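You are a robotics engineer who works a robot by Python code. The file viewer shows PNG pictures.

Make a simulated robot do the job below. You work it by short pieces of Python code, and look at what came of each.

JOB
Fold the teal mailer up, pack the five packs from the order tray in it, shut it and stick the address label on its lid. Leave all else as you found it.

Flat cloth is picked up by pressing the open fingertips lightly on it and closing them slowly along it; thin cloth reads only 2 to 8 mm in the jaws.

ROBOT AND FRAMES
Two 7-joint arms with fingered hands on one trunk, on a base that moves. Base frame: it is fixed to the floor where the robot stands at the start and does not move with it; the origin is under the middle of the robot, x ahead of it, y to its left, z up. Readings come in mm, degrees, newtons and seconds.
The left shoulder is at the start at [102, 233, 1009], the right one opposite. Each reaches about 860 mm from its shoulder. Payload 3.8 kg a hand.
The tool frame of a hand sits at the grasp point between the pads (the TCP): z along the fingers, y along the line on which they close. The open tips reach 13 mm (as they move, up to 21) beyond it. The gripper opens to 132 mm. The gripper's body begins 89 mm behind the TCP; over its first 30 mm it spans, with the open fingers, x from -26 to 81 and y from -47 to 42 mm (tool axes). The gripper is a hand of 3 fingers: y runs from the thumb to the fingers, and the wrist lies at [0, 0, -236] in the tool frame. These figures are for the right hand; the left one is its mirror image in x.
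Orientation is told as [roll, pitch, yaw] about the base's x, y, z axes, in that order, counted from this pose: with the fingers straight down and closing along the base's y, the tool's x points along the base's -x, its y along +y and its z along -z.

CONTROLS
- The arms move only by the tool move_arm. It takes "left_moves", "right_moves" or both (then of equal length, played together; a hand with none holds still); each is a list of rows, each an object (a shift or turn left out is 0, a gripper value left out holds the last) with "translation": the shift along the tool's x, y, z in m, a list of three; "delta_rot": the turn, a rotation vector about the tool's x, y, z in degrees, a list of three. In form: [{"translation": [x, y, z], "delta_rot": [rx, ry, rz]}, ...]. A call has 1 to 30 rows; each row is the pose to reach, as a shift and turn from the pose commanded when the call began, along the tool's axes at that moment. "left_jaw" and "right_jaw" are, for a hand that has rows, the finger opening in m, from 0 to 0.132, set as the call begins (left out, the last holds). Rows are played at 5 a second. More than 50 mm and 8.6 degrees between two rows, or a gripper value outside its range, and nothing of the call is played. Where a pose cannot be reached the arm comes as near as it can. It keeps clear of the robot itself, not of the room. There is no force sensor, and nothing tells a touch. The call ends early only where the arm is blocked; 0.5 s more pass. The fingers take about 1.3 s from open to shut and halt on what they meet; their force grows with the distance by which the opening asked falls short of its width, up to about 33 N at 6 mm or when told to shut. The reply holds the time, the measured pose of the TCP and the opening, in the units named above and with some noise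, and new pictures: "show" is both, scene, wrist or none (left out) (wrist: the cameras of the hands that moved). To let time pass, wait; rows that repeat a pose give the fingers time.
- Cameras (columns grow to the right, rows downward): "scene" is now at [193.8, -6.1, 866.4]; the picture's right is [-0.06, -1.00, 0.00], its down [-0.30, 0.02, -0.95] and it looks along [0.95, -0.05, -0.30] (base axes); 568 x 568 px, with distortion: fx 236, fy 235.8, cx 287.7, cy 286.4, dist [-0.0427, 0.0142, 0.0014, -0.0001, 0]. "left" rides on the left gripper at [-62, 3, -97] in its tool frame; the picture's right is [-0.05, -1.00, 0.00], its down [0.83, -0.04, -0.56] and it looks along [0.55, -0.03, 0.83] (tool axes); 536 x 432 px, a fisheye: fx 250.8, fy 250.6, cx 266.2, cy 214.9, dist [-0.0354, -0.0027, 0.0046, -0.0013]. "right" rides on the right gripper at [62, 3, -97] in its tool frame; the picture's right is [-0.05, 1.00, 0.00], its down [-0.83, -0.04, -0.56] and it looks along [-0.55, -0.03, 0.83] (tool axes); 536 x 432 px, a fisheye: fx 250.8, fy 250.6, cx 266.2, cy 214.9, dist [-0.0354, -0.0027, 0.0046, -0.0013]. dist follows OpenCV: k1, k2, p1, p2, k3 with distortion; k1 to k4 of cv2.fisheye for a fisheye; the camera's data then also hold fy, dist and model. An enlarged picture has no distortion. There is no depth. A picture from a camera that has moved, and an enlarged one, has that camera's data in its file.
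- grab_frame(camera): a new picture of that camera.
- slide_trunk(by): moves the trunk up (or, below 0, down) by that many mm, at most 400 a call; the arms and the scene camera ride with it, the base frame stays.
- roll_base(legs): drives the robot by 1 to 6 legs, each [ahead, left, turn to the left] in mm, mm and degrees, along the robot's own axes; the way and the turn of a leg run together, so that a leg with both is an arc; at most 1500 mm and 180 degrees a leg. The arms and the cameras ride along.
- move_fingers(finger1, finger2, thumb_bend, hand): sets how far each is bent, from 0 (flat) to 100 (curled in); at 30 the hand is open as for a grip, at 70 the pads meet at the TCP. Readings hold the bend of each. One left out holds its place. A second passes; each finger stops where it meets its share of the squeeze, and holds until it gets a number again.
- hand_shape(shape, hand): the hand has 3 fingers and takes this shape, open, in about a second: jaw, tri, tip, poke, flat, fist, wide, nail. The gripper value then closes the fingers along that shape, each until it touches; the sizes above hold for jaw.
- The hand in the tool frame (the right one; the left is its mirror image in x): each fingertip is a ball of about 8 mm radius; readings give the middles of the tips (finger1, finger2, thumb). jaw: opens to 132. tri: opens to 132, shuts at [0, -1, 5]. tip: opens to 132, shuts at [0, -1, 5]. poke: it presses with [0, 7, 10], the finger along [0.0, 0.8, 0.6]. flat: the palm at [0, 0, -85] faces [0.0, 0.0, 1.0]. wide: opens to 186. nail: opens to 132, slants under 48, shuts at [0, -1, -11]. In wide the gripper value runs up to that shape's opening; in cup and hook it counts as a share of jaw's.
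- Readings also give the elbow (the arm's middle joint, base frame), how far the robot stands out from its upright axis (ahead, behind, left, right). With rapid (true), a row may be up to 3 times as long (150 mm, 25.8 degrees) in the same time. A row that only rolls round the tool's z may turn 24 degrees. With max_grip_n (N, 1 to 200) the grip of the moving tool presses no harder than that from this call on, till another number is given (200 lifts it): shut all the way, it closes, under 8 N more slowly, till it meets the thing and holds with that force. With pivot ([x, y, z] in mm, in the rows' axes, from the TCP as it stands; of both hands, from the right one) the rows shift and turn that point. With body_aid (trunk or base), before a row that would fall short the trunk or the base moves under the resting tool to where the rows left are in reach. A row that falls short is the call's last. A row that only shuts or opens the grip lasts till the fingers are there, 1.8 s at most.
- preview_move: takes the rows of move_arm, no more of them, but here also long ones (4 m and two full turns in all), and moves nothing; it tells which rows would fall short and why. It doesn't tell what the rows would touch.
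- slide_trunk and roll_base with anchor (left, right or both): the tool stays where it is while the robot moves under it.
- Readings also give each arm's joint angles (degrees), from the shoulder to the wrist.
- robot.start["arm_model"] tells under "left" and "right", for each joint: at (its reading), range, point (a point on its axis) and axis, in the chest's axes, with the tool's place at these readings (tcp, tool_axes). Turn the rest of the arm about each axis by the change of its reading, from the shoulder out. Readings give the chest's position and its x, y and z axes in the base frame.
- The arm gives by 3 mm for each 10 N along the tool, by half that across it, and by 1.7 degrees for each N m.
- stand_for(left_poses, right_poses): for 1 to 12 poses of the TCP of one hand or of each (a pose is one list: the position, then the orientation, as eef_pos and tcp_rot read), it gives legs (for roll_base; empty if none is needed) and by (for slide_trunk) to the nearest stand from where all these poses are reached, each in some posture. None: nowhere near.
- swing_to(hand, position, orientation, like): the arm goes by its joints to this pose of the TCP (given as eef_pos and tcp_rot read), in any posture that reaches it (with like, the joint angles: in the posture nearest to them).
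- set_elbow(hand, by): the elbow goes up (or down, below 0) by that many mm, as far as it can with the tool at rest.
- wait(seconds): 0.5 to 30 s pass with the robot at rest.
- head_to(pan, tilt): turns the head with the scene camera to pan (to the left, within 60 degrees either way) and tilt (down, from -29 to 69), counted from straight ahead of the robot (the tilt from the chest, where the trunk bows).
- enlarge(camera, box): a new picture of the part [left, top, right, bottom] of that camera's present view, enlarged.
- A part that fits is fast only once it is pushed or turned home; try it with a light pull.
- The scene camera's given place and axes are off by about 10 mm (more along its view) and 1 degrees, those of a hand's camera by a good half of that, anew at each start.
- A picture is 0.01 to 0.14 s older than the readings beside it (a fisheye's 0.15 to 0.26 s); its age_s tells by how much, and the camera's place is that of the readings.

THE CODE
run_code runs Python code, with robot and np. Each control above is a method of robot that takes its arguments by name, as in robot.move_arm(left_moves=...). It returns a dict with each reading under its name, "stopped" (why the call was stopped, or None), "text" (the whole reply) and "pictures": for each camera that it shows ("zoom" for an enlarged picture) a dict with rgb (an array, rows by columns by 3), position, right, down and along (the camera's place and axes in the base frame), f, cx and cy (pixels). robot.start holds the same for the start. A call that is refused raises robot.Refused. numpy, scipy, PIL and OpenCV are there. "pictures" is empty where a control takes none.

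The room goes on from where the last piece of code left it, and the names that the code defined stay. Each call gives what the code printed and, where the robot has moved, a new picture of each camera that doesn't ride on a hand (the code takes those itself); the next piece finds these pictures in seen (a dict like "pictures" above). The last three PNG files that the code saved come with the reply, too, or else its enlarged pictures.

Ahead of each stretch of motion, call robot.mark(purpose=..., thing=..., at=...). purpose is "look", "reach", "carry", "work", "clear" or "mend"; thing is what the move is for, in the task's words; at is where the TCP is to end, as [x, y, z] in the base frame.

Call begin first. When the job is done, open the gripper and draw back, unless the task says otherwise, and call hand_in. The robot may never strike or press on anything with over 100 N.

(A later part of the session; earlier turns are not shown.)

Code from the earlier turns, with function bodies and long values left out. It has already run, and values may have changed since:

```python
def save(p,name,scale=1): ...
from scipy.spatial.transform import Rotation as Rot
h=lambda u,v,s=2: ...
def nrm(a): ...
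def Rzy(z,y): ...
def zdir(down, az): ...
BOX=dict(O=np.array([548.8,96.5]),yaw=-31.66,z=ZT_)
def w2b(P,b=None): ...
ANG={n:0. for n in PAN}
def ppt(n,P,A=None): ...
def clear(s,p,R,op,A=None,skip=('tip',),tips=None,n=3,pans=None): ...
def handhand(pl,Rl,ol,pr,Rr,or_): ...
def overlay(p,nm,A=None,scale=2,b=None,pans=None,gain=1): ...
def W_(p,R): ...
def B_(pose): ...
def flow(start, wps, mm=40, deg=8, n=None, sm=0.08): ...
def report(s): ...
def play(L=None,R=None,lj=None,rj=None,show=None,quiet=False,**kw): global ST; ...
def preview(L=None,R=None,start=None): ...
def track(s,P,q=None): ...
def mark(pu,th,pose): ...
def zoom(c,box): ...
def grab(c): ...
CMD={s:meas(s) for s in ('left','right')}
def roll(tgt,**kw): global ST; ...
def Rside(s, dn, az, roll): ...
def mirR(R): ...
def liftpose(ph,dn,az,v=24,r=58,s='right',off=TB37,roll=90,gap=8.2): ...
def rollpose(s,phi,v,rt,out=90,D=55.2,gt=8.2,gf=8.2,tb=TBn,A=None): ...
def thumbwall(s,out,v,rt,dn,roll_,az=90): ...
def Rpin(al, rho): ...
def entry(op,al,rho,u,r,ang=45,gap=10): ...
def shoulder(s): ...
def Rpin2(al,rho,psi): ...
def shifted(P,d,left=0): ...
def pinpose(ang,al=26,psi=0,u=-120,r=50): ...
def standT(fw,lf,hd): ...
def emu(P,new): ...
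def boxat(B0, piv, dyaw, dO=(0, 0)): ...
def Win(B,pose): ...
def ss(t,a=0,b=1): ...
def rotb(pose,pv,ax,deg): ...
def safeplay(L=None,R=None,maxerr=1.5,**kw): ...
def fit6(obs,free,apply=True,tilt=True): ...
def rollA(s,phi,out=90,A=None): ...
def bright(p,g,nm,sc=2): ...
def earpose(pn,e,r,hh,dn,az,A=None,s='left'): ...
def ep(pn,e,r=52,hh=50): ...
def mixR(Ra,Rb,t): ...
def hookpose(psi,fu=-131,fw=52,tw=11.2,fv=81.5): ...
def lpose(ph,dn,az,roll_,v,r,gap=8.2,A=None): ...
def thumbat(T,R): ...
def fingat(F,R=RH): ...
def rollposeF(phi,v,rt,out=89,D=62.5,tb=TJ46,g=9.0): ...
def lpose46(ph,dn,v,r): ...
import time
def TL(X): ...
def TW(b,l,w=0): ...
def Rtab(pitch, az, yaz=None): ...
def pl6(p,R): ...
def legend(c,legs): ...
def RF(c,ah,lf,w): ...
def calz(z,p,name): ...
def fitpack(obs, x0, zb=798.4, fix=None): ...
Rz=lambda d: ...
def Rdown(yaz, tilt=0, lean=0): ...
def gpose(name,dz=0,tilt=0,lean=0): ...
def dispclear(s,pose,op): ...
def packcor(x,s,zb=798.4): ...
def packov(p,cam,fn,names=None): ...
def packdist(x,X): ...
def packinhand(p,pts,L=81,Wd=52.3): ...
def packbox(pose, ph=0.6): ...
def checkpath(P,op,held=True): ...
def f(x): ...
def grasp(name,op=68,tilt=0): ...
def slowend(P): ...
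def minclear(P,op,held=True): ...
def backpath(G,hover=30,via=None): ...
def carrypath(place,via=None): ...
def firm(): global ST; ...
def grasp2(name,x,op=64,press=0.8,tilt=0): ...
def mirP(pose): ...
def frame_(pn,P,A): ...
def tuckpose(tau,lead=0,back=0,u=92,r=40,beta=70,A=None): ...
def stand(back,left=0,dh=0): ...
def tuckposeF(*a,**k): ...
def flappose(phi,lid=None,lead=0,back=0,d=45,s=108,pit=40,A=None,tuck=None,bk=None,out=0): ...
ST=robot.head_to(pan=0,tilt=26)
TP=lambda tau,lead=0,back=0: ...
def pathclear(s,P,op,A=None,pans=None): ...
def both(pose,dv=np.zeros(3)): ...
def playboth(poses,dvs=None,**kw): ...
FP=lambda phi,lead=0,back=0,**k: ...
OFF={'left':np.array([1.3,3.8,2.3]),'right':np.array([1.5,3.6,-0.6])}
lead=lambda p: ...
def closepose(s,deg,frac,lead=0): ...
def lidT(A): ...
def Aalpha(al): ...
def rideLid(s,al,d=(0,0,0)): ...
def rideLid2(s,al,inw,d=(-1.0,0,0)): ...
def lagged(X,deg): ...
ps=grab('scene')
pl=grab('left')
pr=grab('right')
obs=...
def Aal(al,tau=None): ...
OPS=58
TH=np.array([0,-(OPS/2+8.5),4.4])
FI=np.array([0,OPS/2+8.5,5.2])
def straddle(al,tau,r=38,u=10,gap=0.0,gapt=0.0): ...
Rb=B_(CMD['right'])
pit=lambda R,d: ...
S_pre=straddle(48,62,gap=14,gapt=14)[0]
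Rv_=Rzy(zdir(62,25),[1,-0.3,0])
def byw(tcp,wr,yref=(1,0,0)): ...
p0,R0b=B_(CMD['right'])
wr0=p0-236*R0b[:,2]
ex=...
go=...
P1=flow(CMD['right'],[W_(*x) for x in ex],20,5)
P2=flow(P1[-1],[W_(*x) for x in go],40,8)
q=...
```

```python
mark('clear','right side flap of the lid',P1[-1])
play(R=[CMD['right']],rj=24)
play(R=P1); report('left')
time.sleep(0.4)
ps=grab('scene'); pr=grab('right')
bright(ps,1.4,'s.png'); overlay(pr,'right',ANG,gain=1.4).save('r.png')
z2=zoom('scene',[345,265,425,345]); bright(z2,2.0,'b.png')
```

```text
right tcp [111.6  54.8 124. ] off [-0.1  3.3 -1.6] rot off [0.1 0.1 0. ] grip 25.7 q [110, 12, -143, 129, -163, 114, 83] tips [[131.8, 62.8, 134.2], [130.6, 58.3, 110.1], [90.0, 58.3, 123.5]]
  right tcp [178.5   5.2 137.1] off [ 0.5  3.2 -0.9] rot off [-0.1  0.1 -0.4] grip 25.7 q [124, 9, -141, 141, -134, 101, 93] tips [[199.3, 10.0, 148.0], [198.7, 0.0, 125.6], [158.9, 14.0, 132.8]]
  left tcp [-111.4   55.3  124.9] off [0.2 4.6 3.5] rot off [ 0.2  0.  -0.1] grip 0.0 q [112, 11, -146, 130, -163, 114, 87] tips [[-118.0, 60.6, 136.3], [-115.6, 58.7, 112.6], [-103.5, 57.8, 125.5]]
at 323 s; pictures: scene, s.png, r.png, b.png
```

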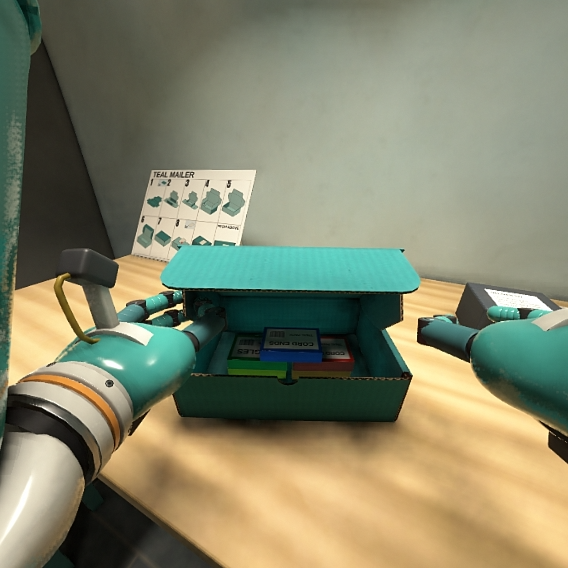

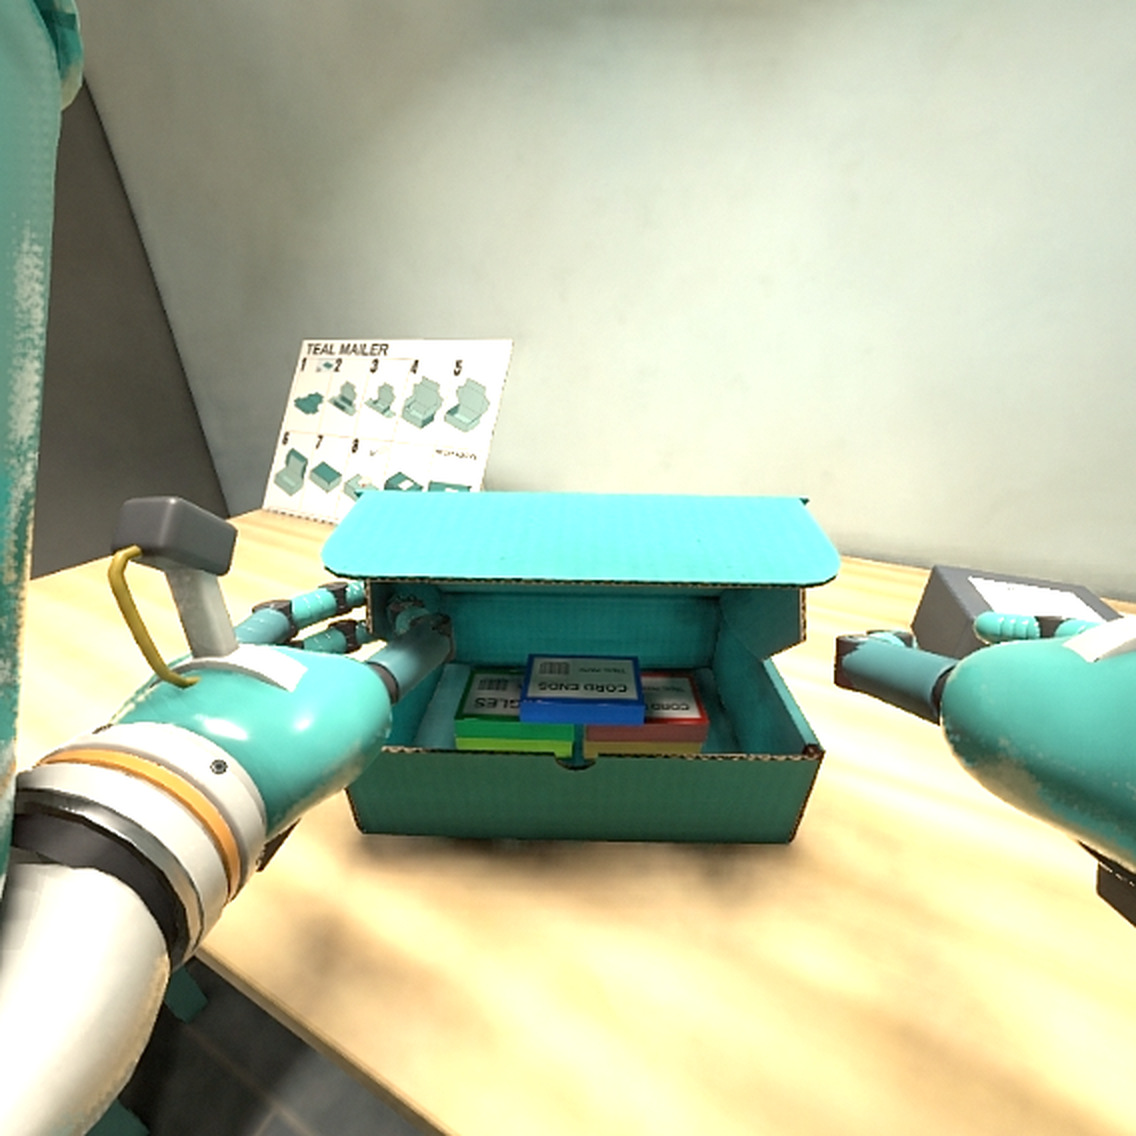

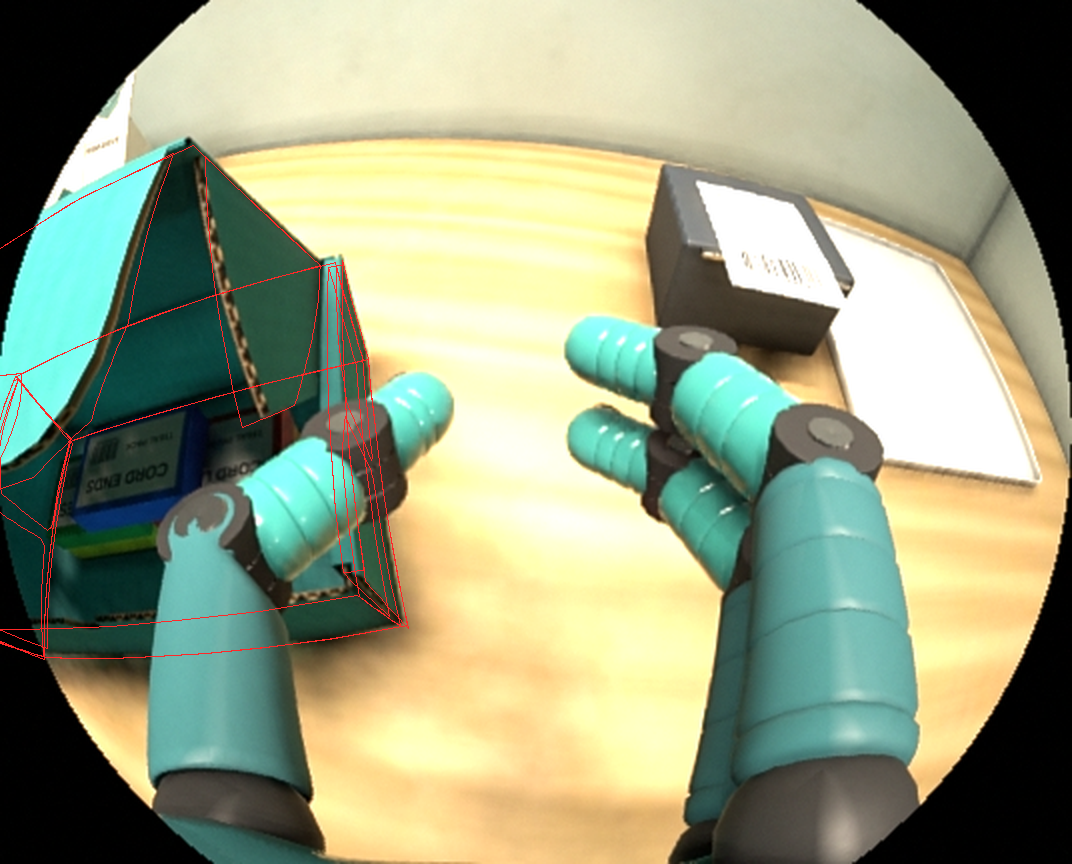

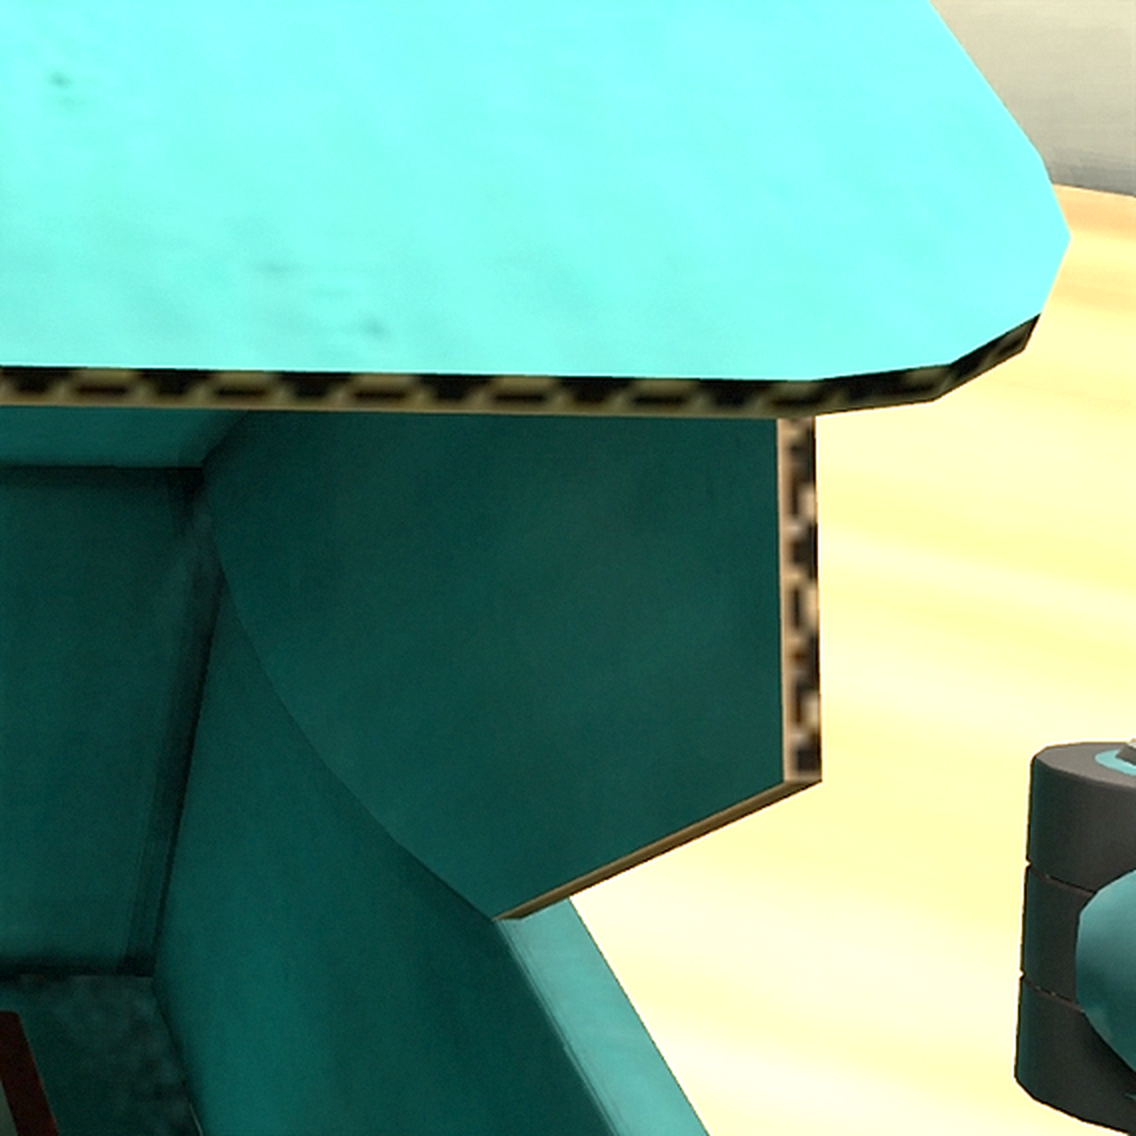

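```python
ANG.update(flR=90,lid=42.3)
mark('reach','lid of the mailer',W_(*straddle(48,62)[0]))
play(R=P2,rj=OPS); report('left'); print([w2b(np.array(ST[s+'_elbow'])).round() for s in ('left','right')],ST['stopped'])
time.sleep(0.6)
ps=grab('scene'); pr=grab('right')
overlay(ps,'scene',ANG,gain=1.2).save('s.png'); overlay(pr,'right',ANG,gain=1.2).save('r.png')
```

```text
right tcp [ 10.3  55.  206.7] off [ 0.3  3.5 -1.1] rot off [-0.1 -0.   0. ] grip 57.6 q [128, 31, -116, 82, -40, 69, 55] tips [[22.3, 17.8, 208.3], [-2.5, 18.8, 208.3], [9.8, 91.8, 196.1]]
  left tcp [-112.3   53.7  124.9] off [-0.8  3.   3.5] rot off [ 0.   0.1 -0.1] grip 0.0 q [112, 10, -146, 130, -163, 113, 87] tips [[-118.9, 60.9, 136.2], [-117.9, 56.8, 112.1], [-104.4, 56.3, 125.5]]
[array([-150.,  -45.,  428.]), array([234., -65., 554.])] None
at 327 s; pictures: scene, s.png, r.png
```

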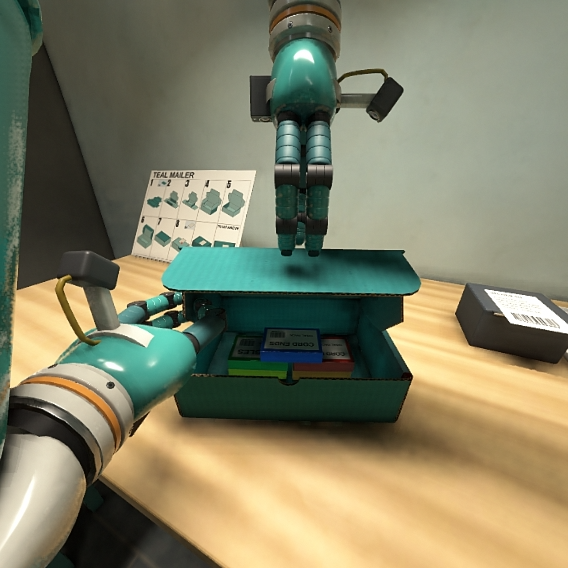

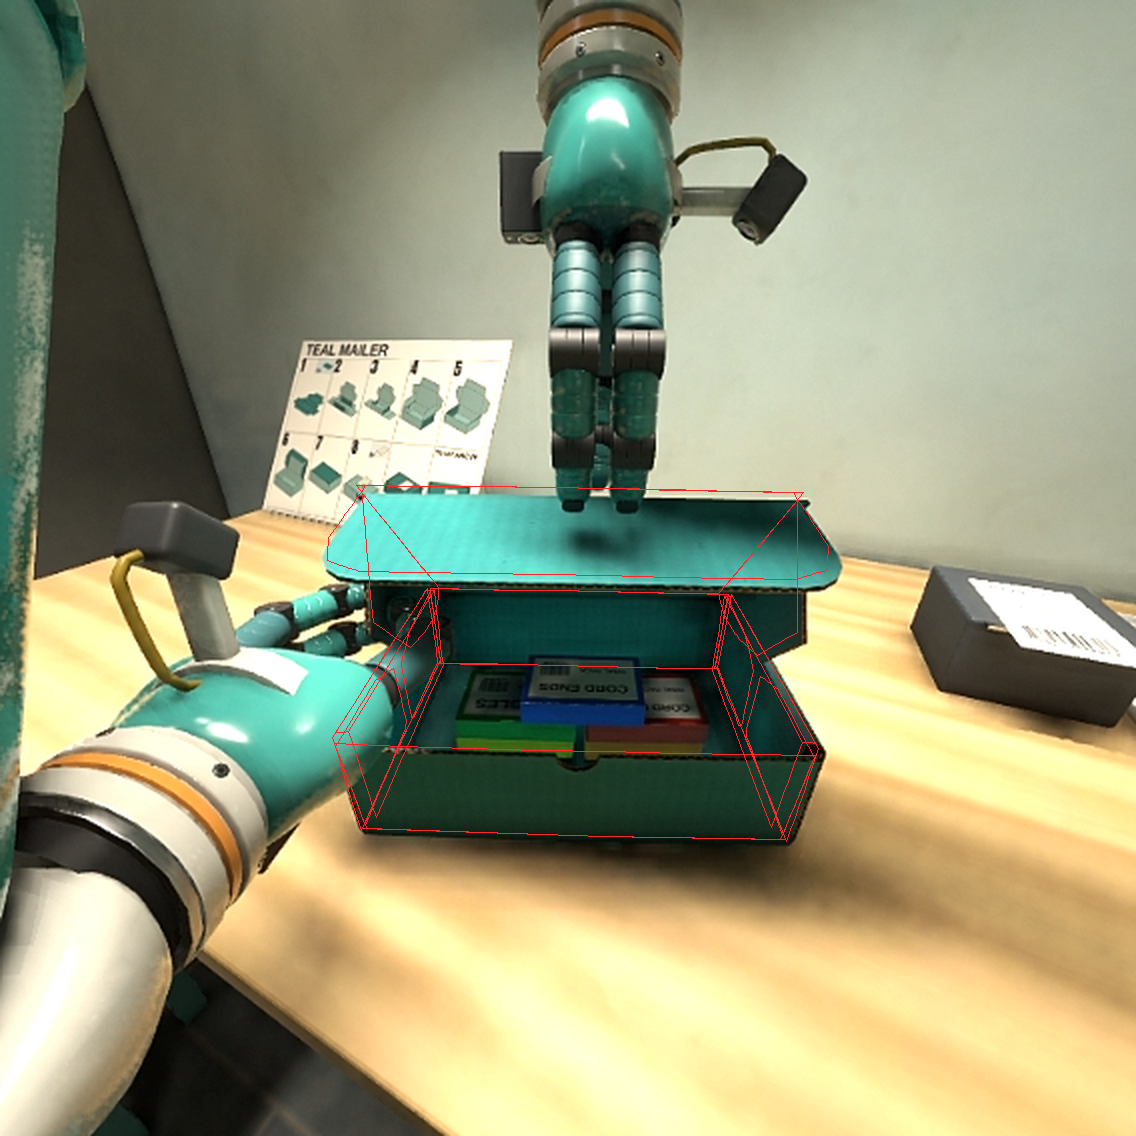

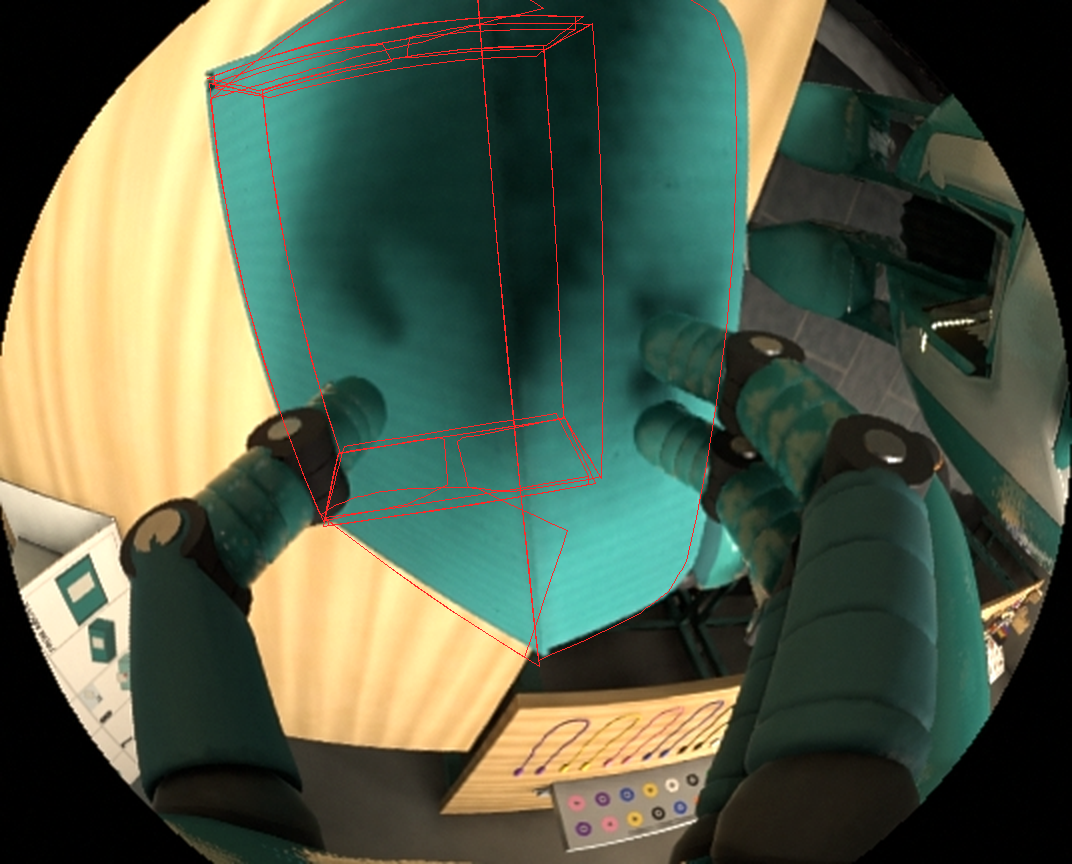

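```python
import inspect
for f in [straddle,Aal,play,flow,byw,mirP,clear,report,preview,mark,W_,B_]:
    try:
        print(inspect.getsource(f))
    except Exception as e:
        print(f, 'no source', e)
print(ANG, BOX)
print(report('left'), report('right'))
```

```text
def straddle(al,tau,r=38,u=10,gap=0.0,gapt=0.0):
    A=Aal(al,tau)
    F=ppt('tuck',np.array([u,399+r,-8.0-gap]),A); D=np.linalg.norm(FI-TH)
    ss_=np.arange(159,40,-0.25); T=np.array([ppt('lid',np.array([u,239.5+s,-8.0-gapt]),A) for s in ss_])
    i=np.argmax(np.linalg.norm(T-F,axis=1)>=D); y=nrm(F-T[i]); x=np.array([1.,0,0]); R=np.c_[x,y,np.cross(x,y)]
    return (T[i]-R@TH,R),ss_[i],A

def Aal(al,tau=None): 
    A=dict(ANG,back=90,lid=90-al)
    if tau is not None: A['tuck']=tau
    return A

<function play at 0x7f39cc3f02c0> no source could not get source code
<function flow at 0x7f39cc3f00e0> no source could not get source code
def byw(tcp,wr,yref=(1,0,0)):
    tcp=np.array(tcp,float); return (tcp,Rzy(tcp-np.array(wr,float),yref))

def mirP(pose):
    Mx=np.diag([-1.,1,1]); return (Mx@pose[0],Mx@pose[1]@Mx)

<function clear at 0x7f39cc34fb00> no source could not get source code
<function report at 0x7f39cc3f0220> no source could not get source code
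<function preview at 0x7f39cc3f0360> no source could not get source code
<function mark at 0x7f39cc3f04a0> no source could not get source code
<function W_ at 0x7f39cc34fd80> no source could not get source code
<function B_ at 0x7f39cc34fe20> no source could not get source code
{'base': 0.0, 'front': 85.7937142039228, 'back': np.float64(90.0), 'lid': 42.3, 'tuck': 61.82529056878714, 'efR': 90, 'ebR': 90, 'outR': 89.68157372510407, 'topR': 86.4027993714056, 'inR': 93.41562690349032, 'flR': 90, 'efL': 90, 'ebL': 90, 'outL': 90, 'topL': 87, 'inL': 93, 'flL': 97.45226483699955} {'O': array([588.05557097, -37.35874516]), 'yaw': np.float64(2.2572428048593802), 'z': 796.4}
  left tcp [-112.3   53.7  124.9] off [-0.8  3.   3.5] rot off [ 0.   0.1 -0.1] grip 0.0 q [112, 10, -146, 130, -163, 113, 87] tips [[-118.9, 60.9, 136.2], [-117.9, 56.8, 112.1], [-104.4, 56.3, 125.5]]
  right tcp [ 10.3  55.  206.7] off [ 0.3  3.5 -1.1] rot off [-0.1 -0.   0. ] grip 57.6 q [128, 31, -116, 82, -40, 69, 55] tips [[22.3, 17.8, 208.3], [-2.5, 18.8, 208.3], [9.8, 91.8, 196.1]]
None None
at 327 s; pictures: none, as the robot has not moved
```

```python
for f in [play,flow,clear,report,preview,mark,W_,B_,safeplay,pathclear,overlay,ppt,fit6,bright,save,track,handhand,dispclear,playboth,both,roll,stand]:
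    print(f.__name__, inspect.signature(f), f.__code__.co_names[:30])
ps=grab('scene'); pr=grab('right'); pl=grab('left')
save(ps,'s.png',2); save(pr,'r.png',2); save(pl,'l.png',2)
print(TH,FI,OPS)
```

```text
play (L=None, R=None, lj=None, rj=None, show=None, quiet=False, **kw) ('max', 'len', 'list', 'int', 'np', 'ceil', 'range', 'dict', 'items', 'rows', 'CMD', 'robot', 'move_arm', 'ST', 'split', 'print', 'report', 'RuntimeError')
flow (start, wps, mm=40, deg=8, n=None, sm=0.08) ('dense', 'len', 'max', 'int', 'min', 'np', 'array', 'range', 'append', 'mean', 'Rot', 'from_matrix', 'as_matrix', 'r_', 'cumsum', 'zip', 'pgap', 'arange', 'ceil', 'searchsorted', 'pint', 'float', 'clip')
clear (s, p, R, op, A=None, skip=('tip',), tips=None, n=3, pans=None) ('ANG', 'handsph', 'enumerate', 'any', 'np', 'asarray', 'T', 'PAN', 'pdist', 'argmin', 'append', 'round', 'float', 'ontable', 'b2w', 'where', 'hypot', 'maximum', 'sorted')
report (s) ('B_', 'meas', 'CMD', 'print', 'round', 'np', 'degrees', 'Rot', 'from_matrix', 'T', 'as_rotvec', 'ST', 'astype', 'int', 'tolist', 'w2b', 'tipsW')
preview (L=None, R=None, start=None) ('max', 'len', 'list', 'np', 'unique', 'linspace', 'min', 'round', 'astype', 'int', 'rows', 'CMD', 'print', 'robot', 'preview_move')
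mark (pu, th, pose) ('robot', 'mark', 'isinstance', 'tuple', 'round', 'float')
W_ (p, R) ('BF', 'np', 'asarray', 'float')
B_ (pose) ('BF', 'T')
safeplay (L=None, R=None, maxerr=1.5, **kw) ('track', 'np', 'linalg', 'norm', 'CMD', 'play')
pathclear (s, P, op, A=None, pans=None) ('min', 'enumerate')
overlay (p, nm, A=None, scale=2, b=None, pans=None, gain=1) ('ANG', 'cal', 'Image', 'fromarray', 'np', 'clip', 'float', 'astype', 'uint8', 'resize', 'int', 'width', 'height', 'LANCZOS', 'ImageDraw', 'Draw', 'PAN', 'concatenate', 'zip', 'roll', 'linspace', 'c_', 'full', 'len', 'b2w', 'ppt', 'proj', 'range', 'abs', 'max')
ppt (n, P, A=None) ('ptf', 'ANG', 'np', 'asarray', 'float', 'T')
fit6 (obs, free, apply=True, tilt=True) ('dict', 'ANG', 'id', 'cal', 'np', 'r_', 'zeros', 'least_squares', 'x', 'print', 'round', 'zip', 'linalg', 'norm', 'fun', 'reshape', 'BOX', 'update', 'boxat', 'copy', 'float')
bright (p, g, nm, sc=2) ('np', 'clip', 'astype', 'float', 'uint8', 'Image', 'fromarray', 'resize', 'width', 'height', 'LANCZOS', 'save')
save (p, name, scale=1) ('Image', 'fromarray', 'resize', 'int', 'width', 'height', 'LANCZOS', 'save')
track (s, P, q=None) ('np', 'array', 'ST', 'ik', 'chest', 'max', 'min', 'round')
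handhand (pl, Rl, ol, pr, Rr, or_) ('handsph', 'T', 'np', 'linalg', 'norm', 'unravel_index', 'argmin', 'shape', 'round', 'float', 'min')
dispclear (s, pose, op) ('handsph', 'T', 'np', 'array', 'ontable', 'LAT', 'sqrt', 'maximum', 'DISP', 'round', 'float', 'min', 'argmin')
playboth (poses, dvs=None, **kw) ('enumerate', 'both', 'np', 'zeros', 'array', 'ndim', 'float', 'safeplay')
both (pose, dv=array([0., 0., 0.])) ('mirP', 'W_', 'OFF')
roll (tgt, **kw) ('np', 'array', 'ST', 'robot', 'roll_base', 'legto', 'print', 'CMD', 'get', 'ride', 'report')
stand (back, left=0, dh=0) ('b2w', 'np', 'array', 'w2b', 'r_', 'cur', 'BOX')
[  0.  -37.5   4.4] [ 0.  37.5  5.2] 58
at 327 s; pictures: s.png, r.png, l.png
```

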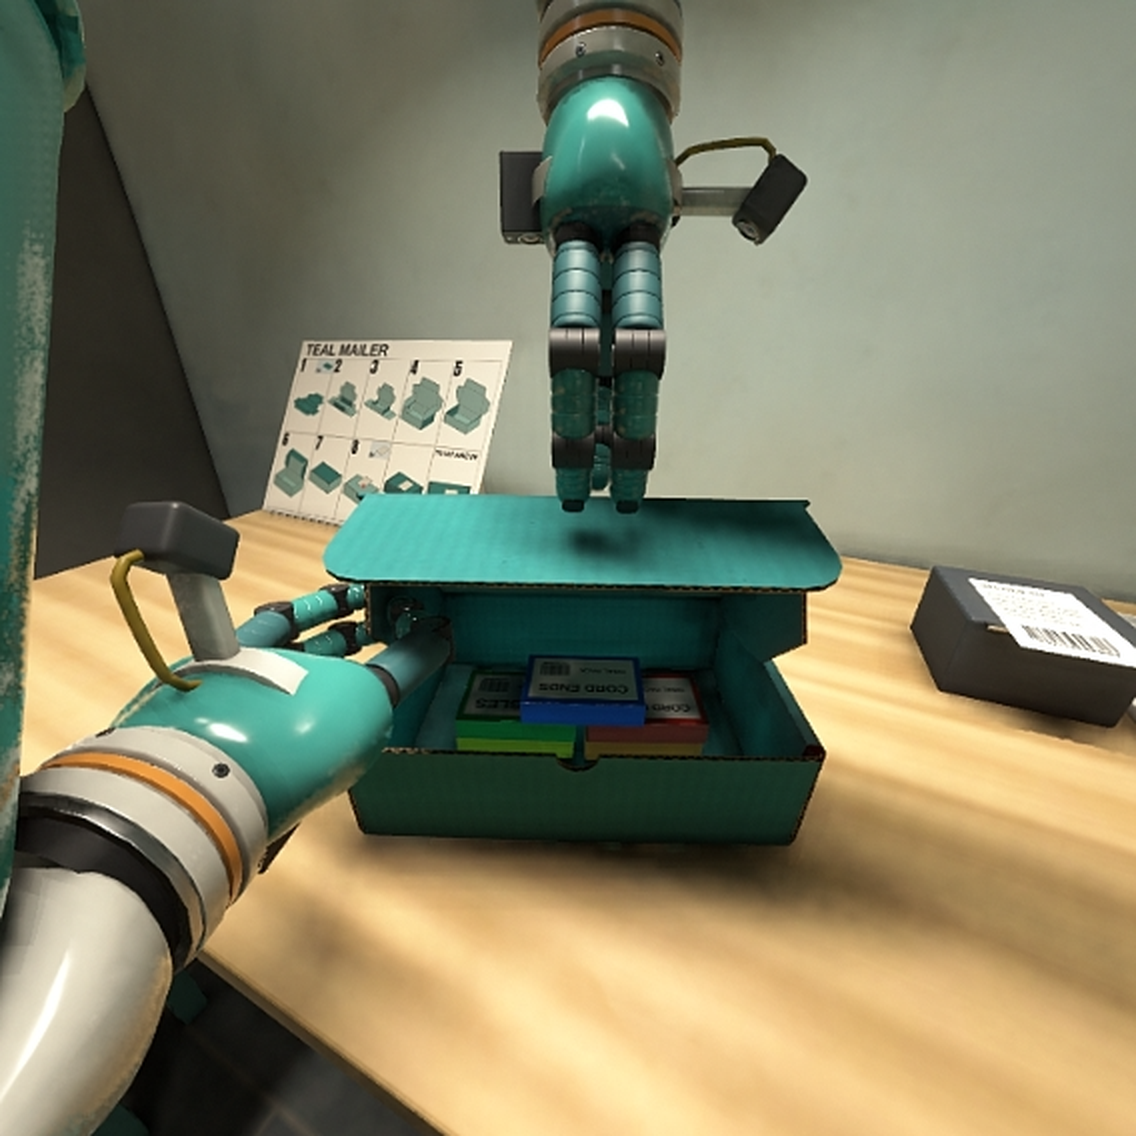

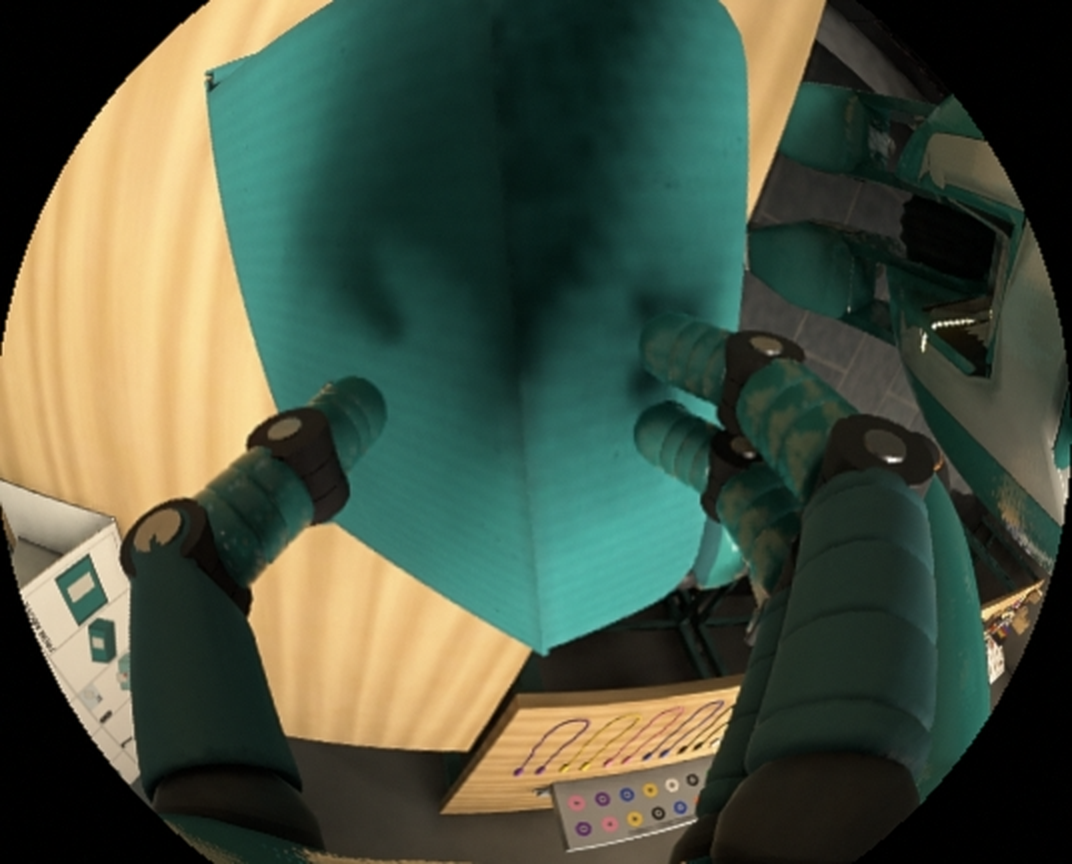

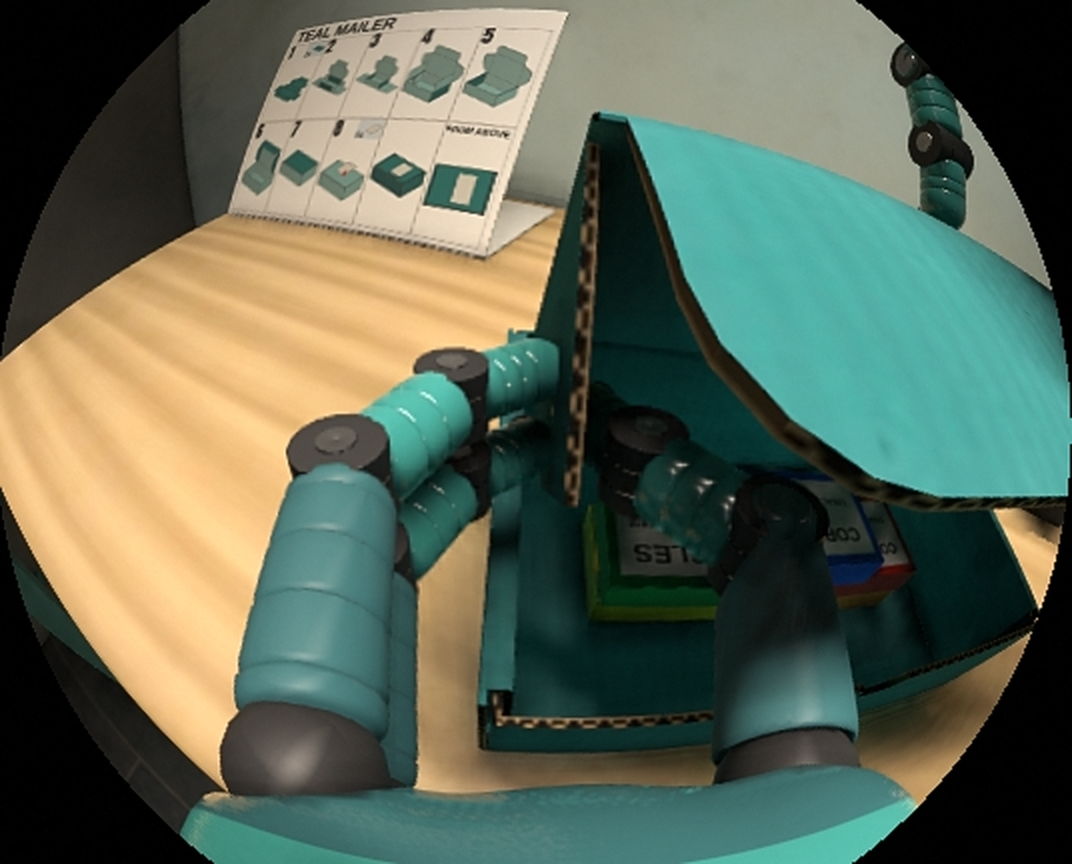

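```python
overlay(ps,'scene',ANG).save('s.png'); overlay(pr,'right',ANG).save('r.png'); overlay(pl,'left',ANG).save('l.png')
seq=[(48,62),(46,75),(42,90),(36,104),(30,111),(25,112),(20,108),(17,104)]
for al,tau in seq:
    (p,R),s,A=straddle(al,tau)
    print(al,tau,p.round(1),'z',R[:,2].round(2),'s',s,'tucktip',ppt('tuck',np.array([0,399+68.5,0.]),A).round(1),'thumb',(p+R@TH).round(1),'fing',(p+R@FI).round(1))
print(B_(CMD['right']))
print(OFF)
```

```text
48 62 [ 10.   54.4 189.7] z [ 0.   -0.29 -0.96] s 121.25 tucktip [  0.  -10.6 181.4] thumb [ 10.   88.9 174.5] fing [ 10.   17.  195.7]
46 75 [ 10.   52.1 180.2] z [ 0.   -0.18 -0.98] s 117.5 tucktip [  0.   -8.4 160.8] thumb [ 10.   88.2 169.1] fing [ 10.   14.3 181.8]
42 90 [ 10.   49.8 165.4] z [ 0.   -0.05 -1.  ] s 110.75 tucktip [  0.   -2.5 134.8] thumb [ 10.   87.1 159.2] fing [ 10.   12.1 162. ]
36 104 [ 10.   48.1 147.3] z [ 0.    0.08 -1.  ] s 102.25 tucktip [  0.    6.9 108.8] thumb [ 10.   85.9 145.8] fing [ 10.   11.1 139.3]
30 111 [ 10.   45.8 132.6] z [ 0.    0.17 -0.98] s 97.25 tucktip [ 0.  12.7 90.3] thumb [ 10.   83.5 134.9] fing [ 10.    9.8 120.9]
25 112 [ 10.   42.2 121.9] z [ 0.    0.26 -0.97] s 96.5 tucktip [ 0.  13.4 77.1] thumb [ 10.   79.6 127.4] fing [ 10.    7.3 107.2]
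20 108 [ 10.   36.1 112.1] z [ 0.    0.35 -0.94] s 99.5 tucktip [ 0.   9.2 64.1] thumb [ 10.   72.7 121. ] fing [10.   2.7 94.2]
17 104 [ 10.   31.8 106.2] z [ 0.    0.4  -0.92] s 102.25 tucktip [ 0.   5.4 56.3] thumb [ 10.  68. 117.] fing [10.  -0.5 86.5]
(array([ 10.        ,  51.49488138, 207.81038438]), array([[ 1.00000000e+00,  1.72782313e-17,  2.34221219e-17],
       [ 1.36298981e-17, -9.84179271e-01, -1.77175515e-01],
       [ 6.41024648e-18,  1.77175515e-01, -9.84179271e-01]]))
{'left': array([1.3       , 3.28492776, 2.17026578]), 'right': array([ 1.5       ,  3.08492776, -0.72973422])}
at 327 s; pictures: s.png, r.png, l.png
```

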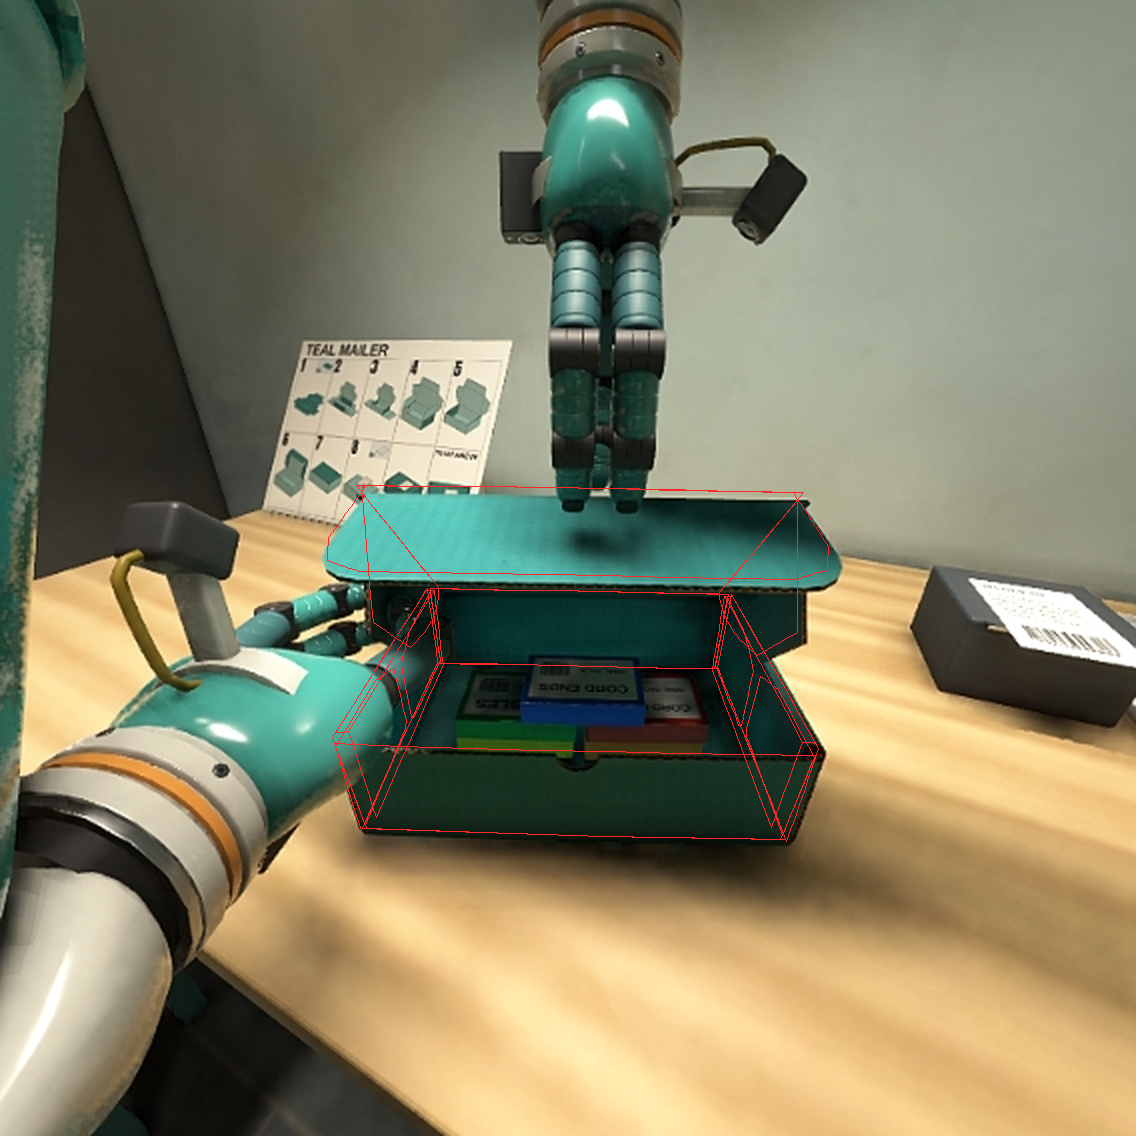

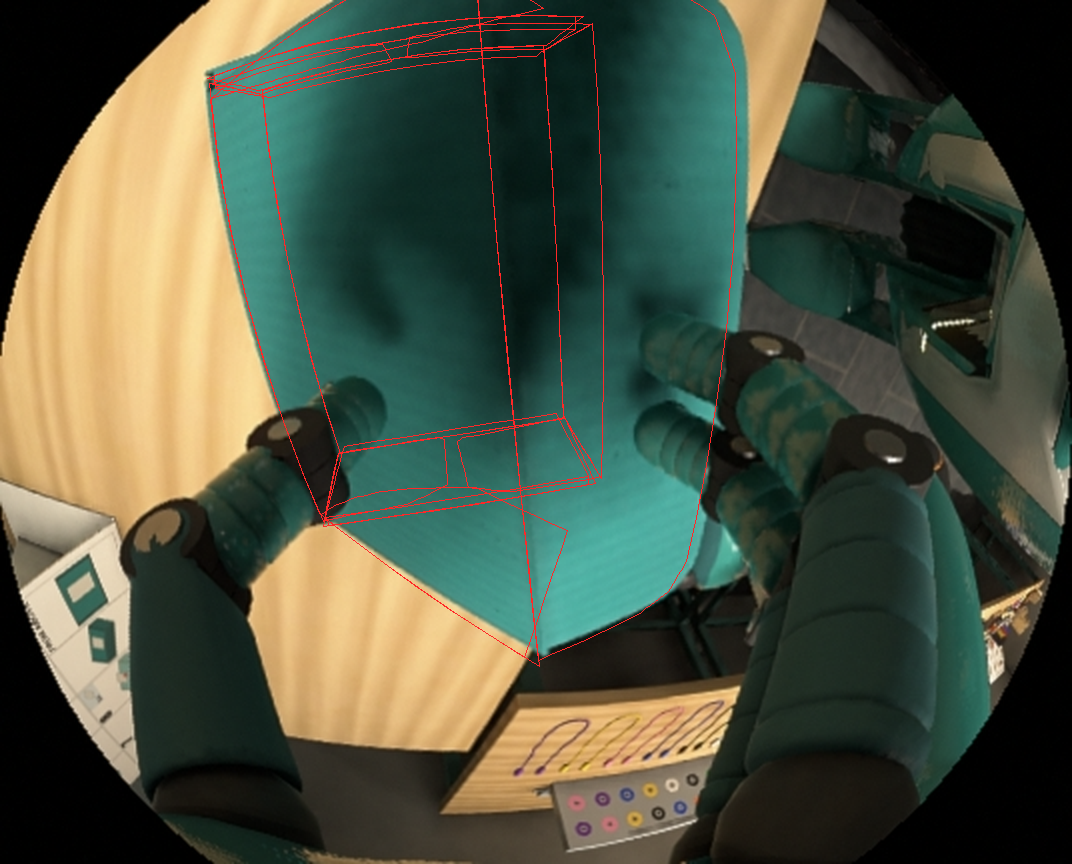

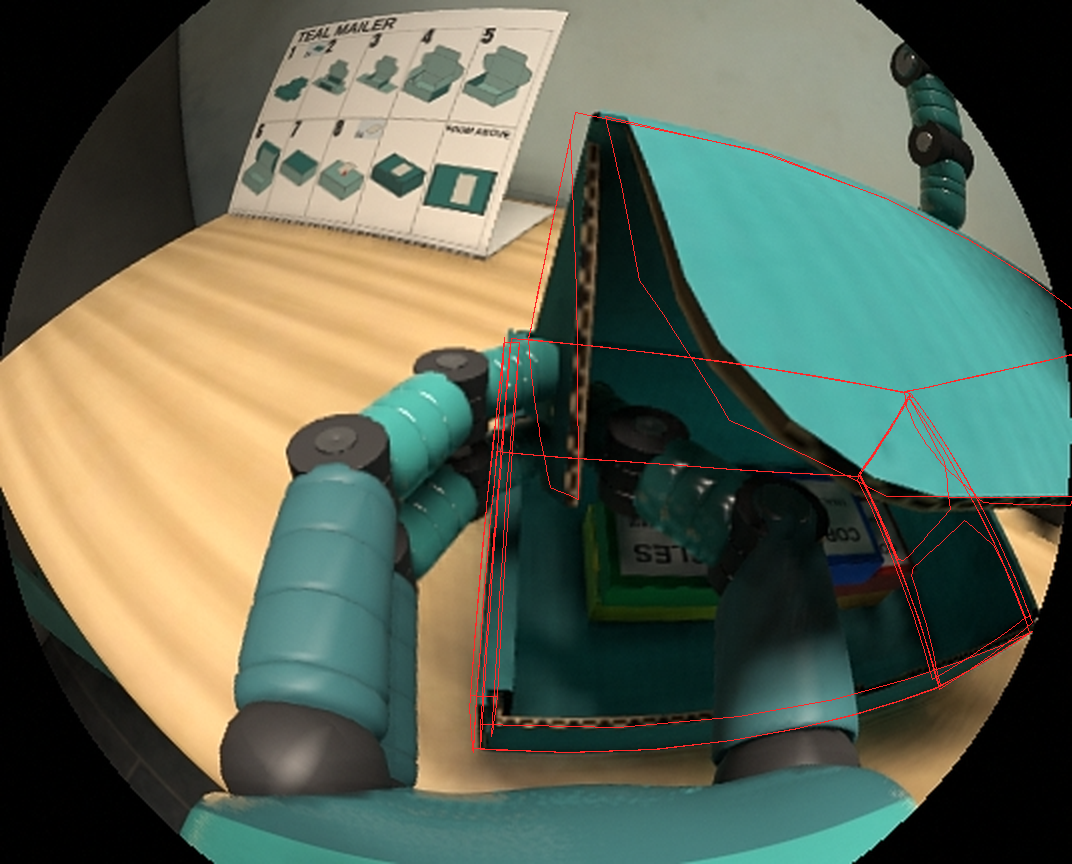

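```python
oR=np.array([0.3,3.5,-1.1])
def SP(al,tau,**k):
    (p,R),s,A=straddle(al,tau,**k); return W_(p-oR,R)
tg=SP(47.3,63)
mark('reach','lid of the teal mailer',tg)
P=flow(CMD['right'],[tg],mm=8,deg=4); print(len(P))
play(R=P)
ps=grab('scene'); pr=grab('right'); pl=grab('left')
save(ps,'s.png',2); save(pr,'r.png',2); save(pl,'l.png',2)
```

```text
3
  right tcp [ 11.1  55.2 188.8] off [ 1.4  5.7 -0.2] rot off [-0.1  0.2 -0.2] grip 57.6 q [123, 29, -115, 76, -38, 74, 51] tips [[23.0, 18.3, 194.1], [-1.5, 18.7, 194.7], [10.7, 90.8, 174.6]]
at 328 s; pictures: scene, s.png, r.png, l.png
```

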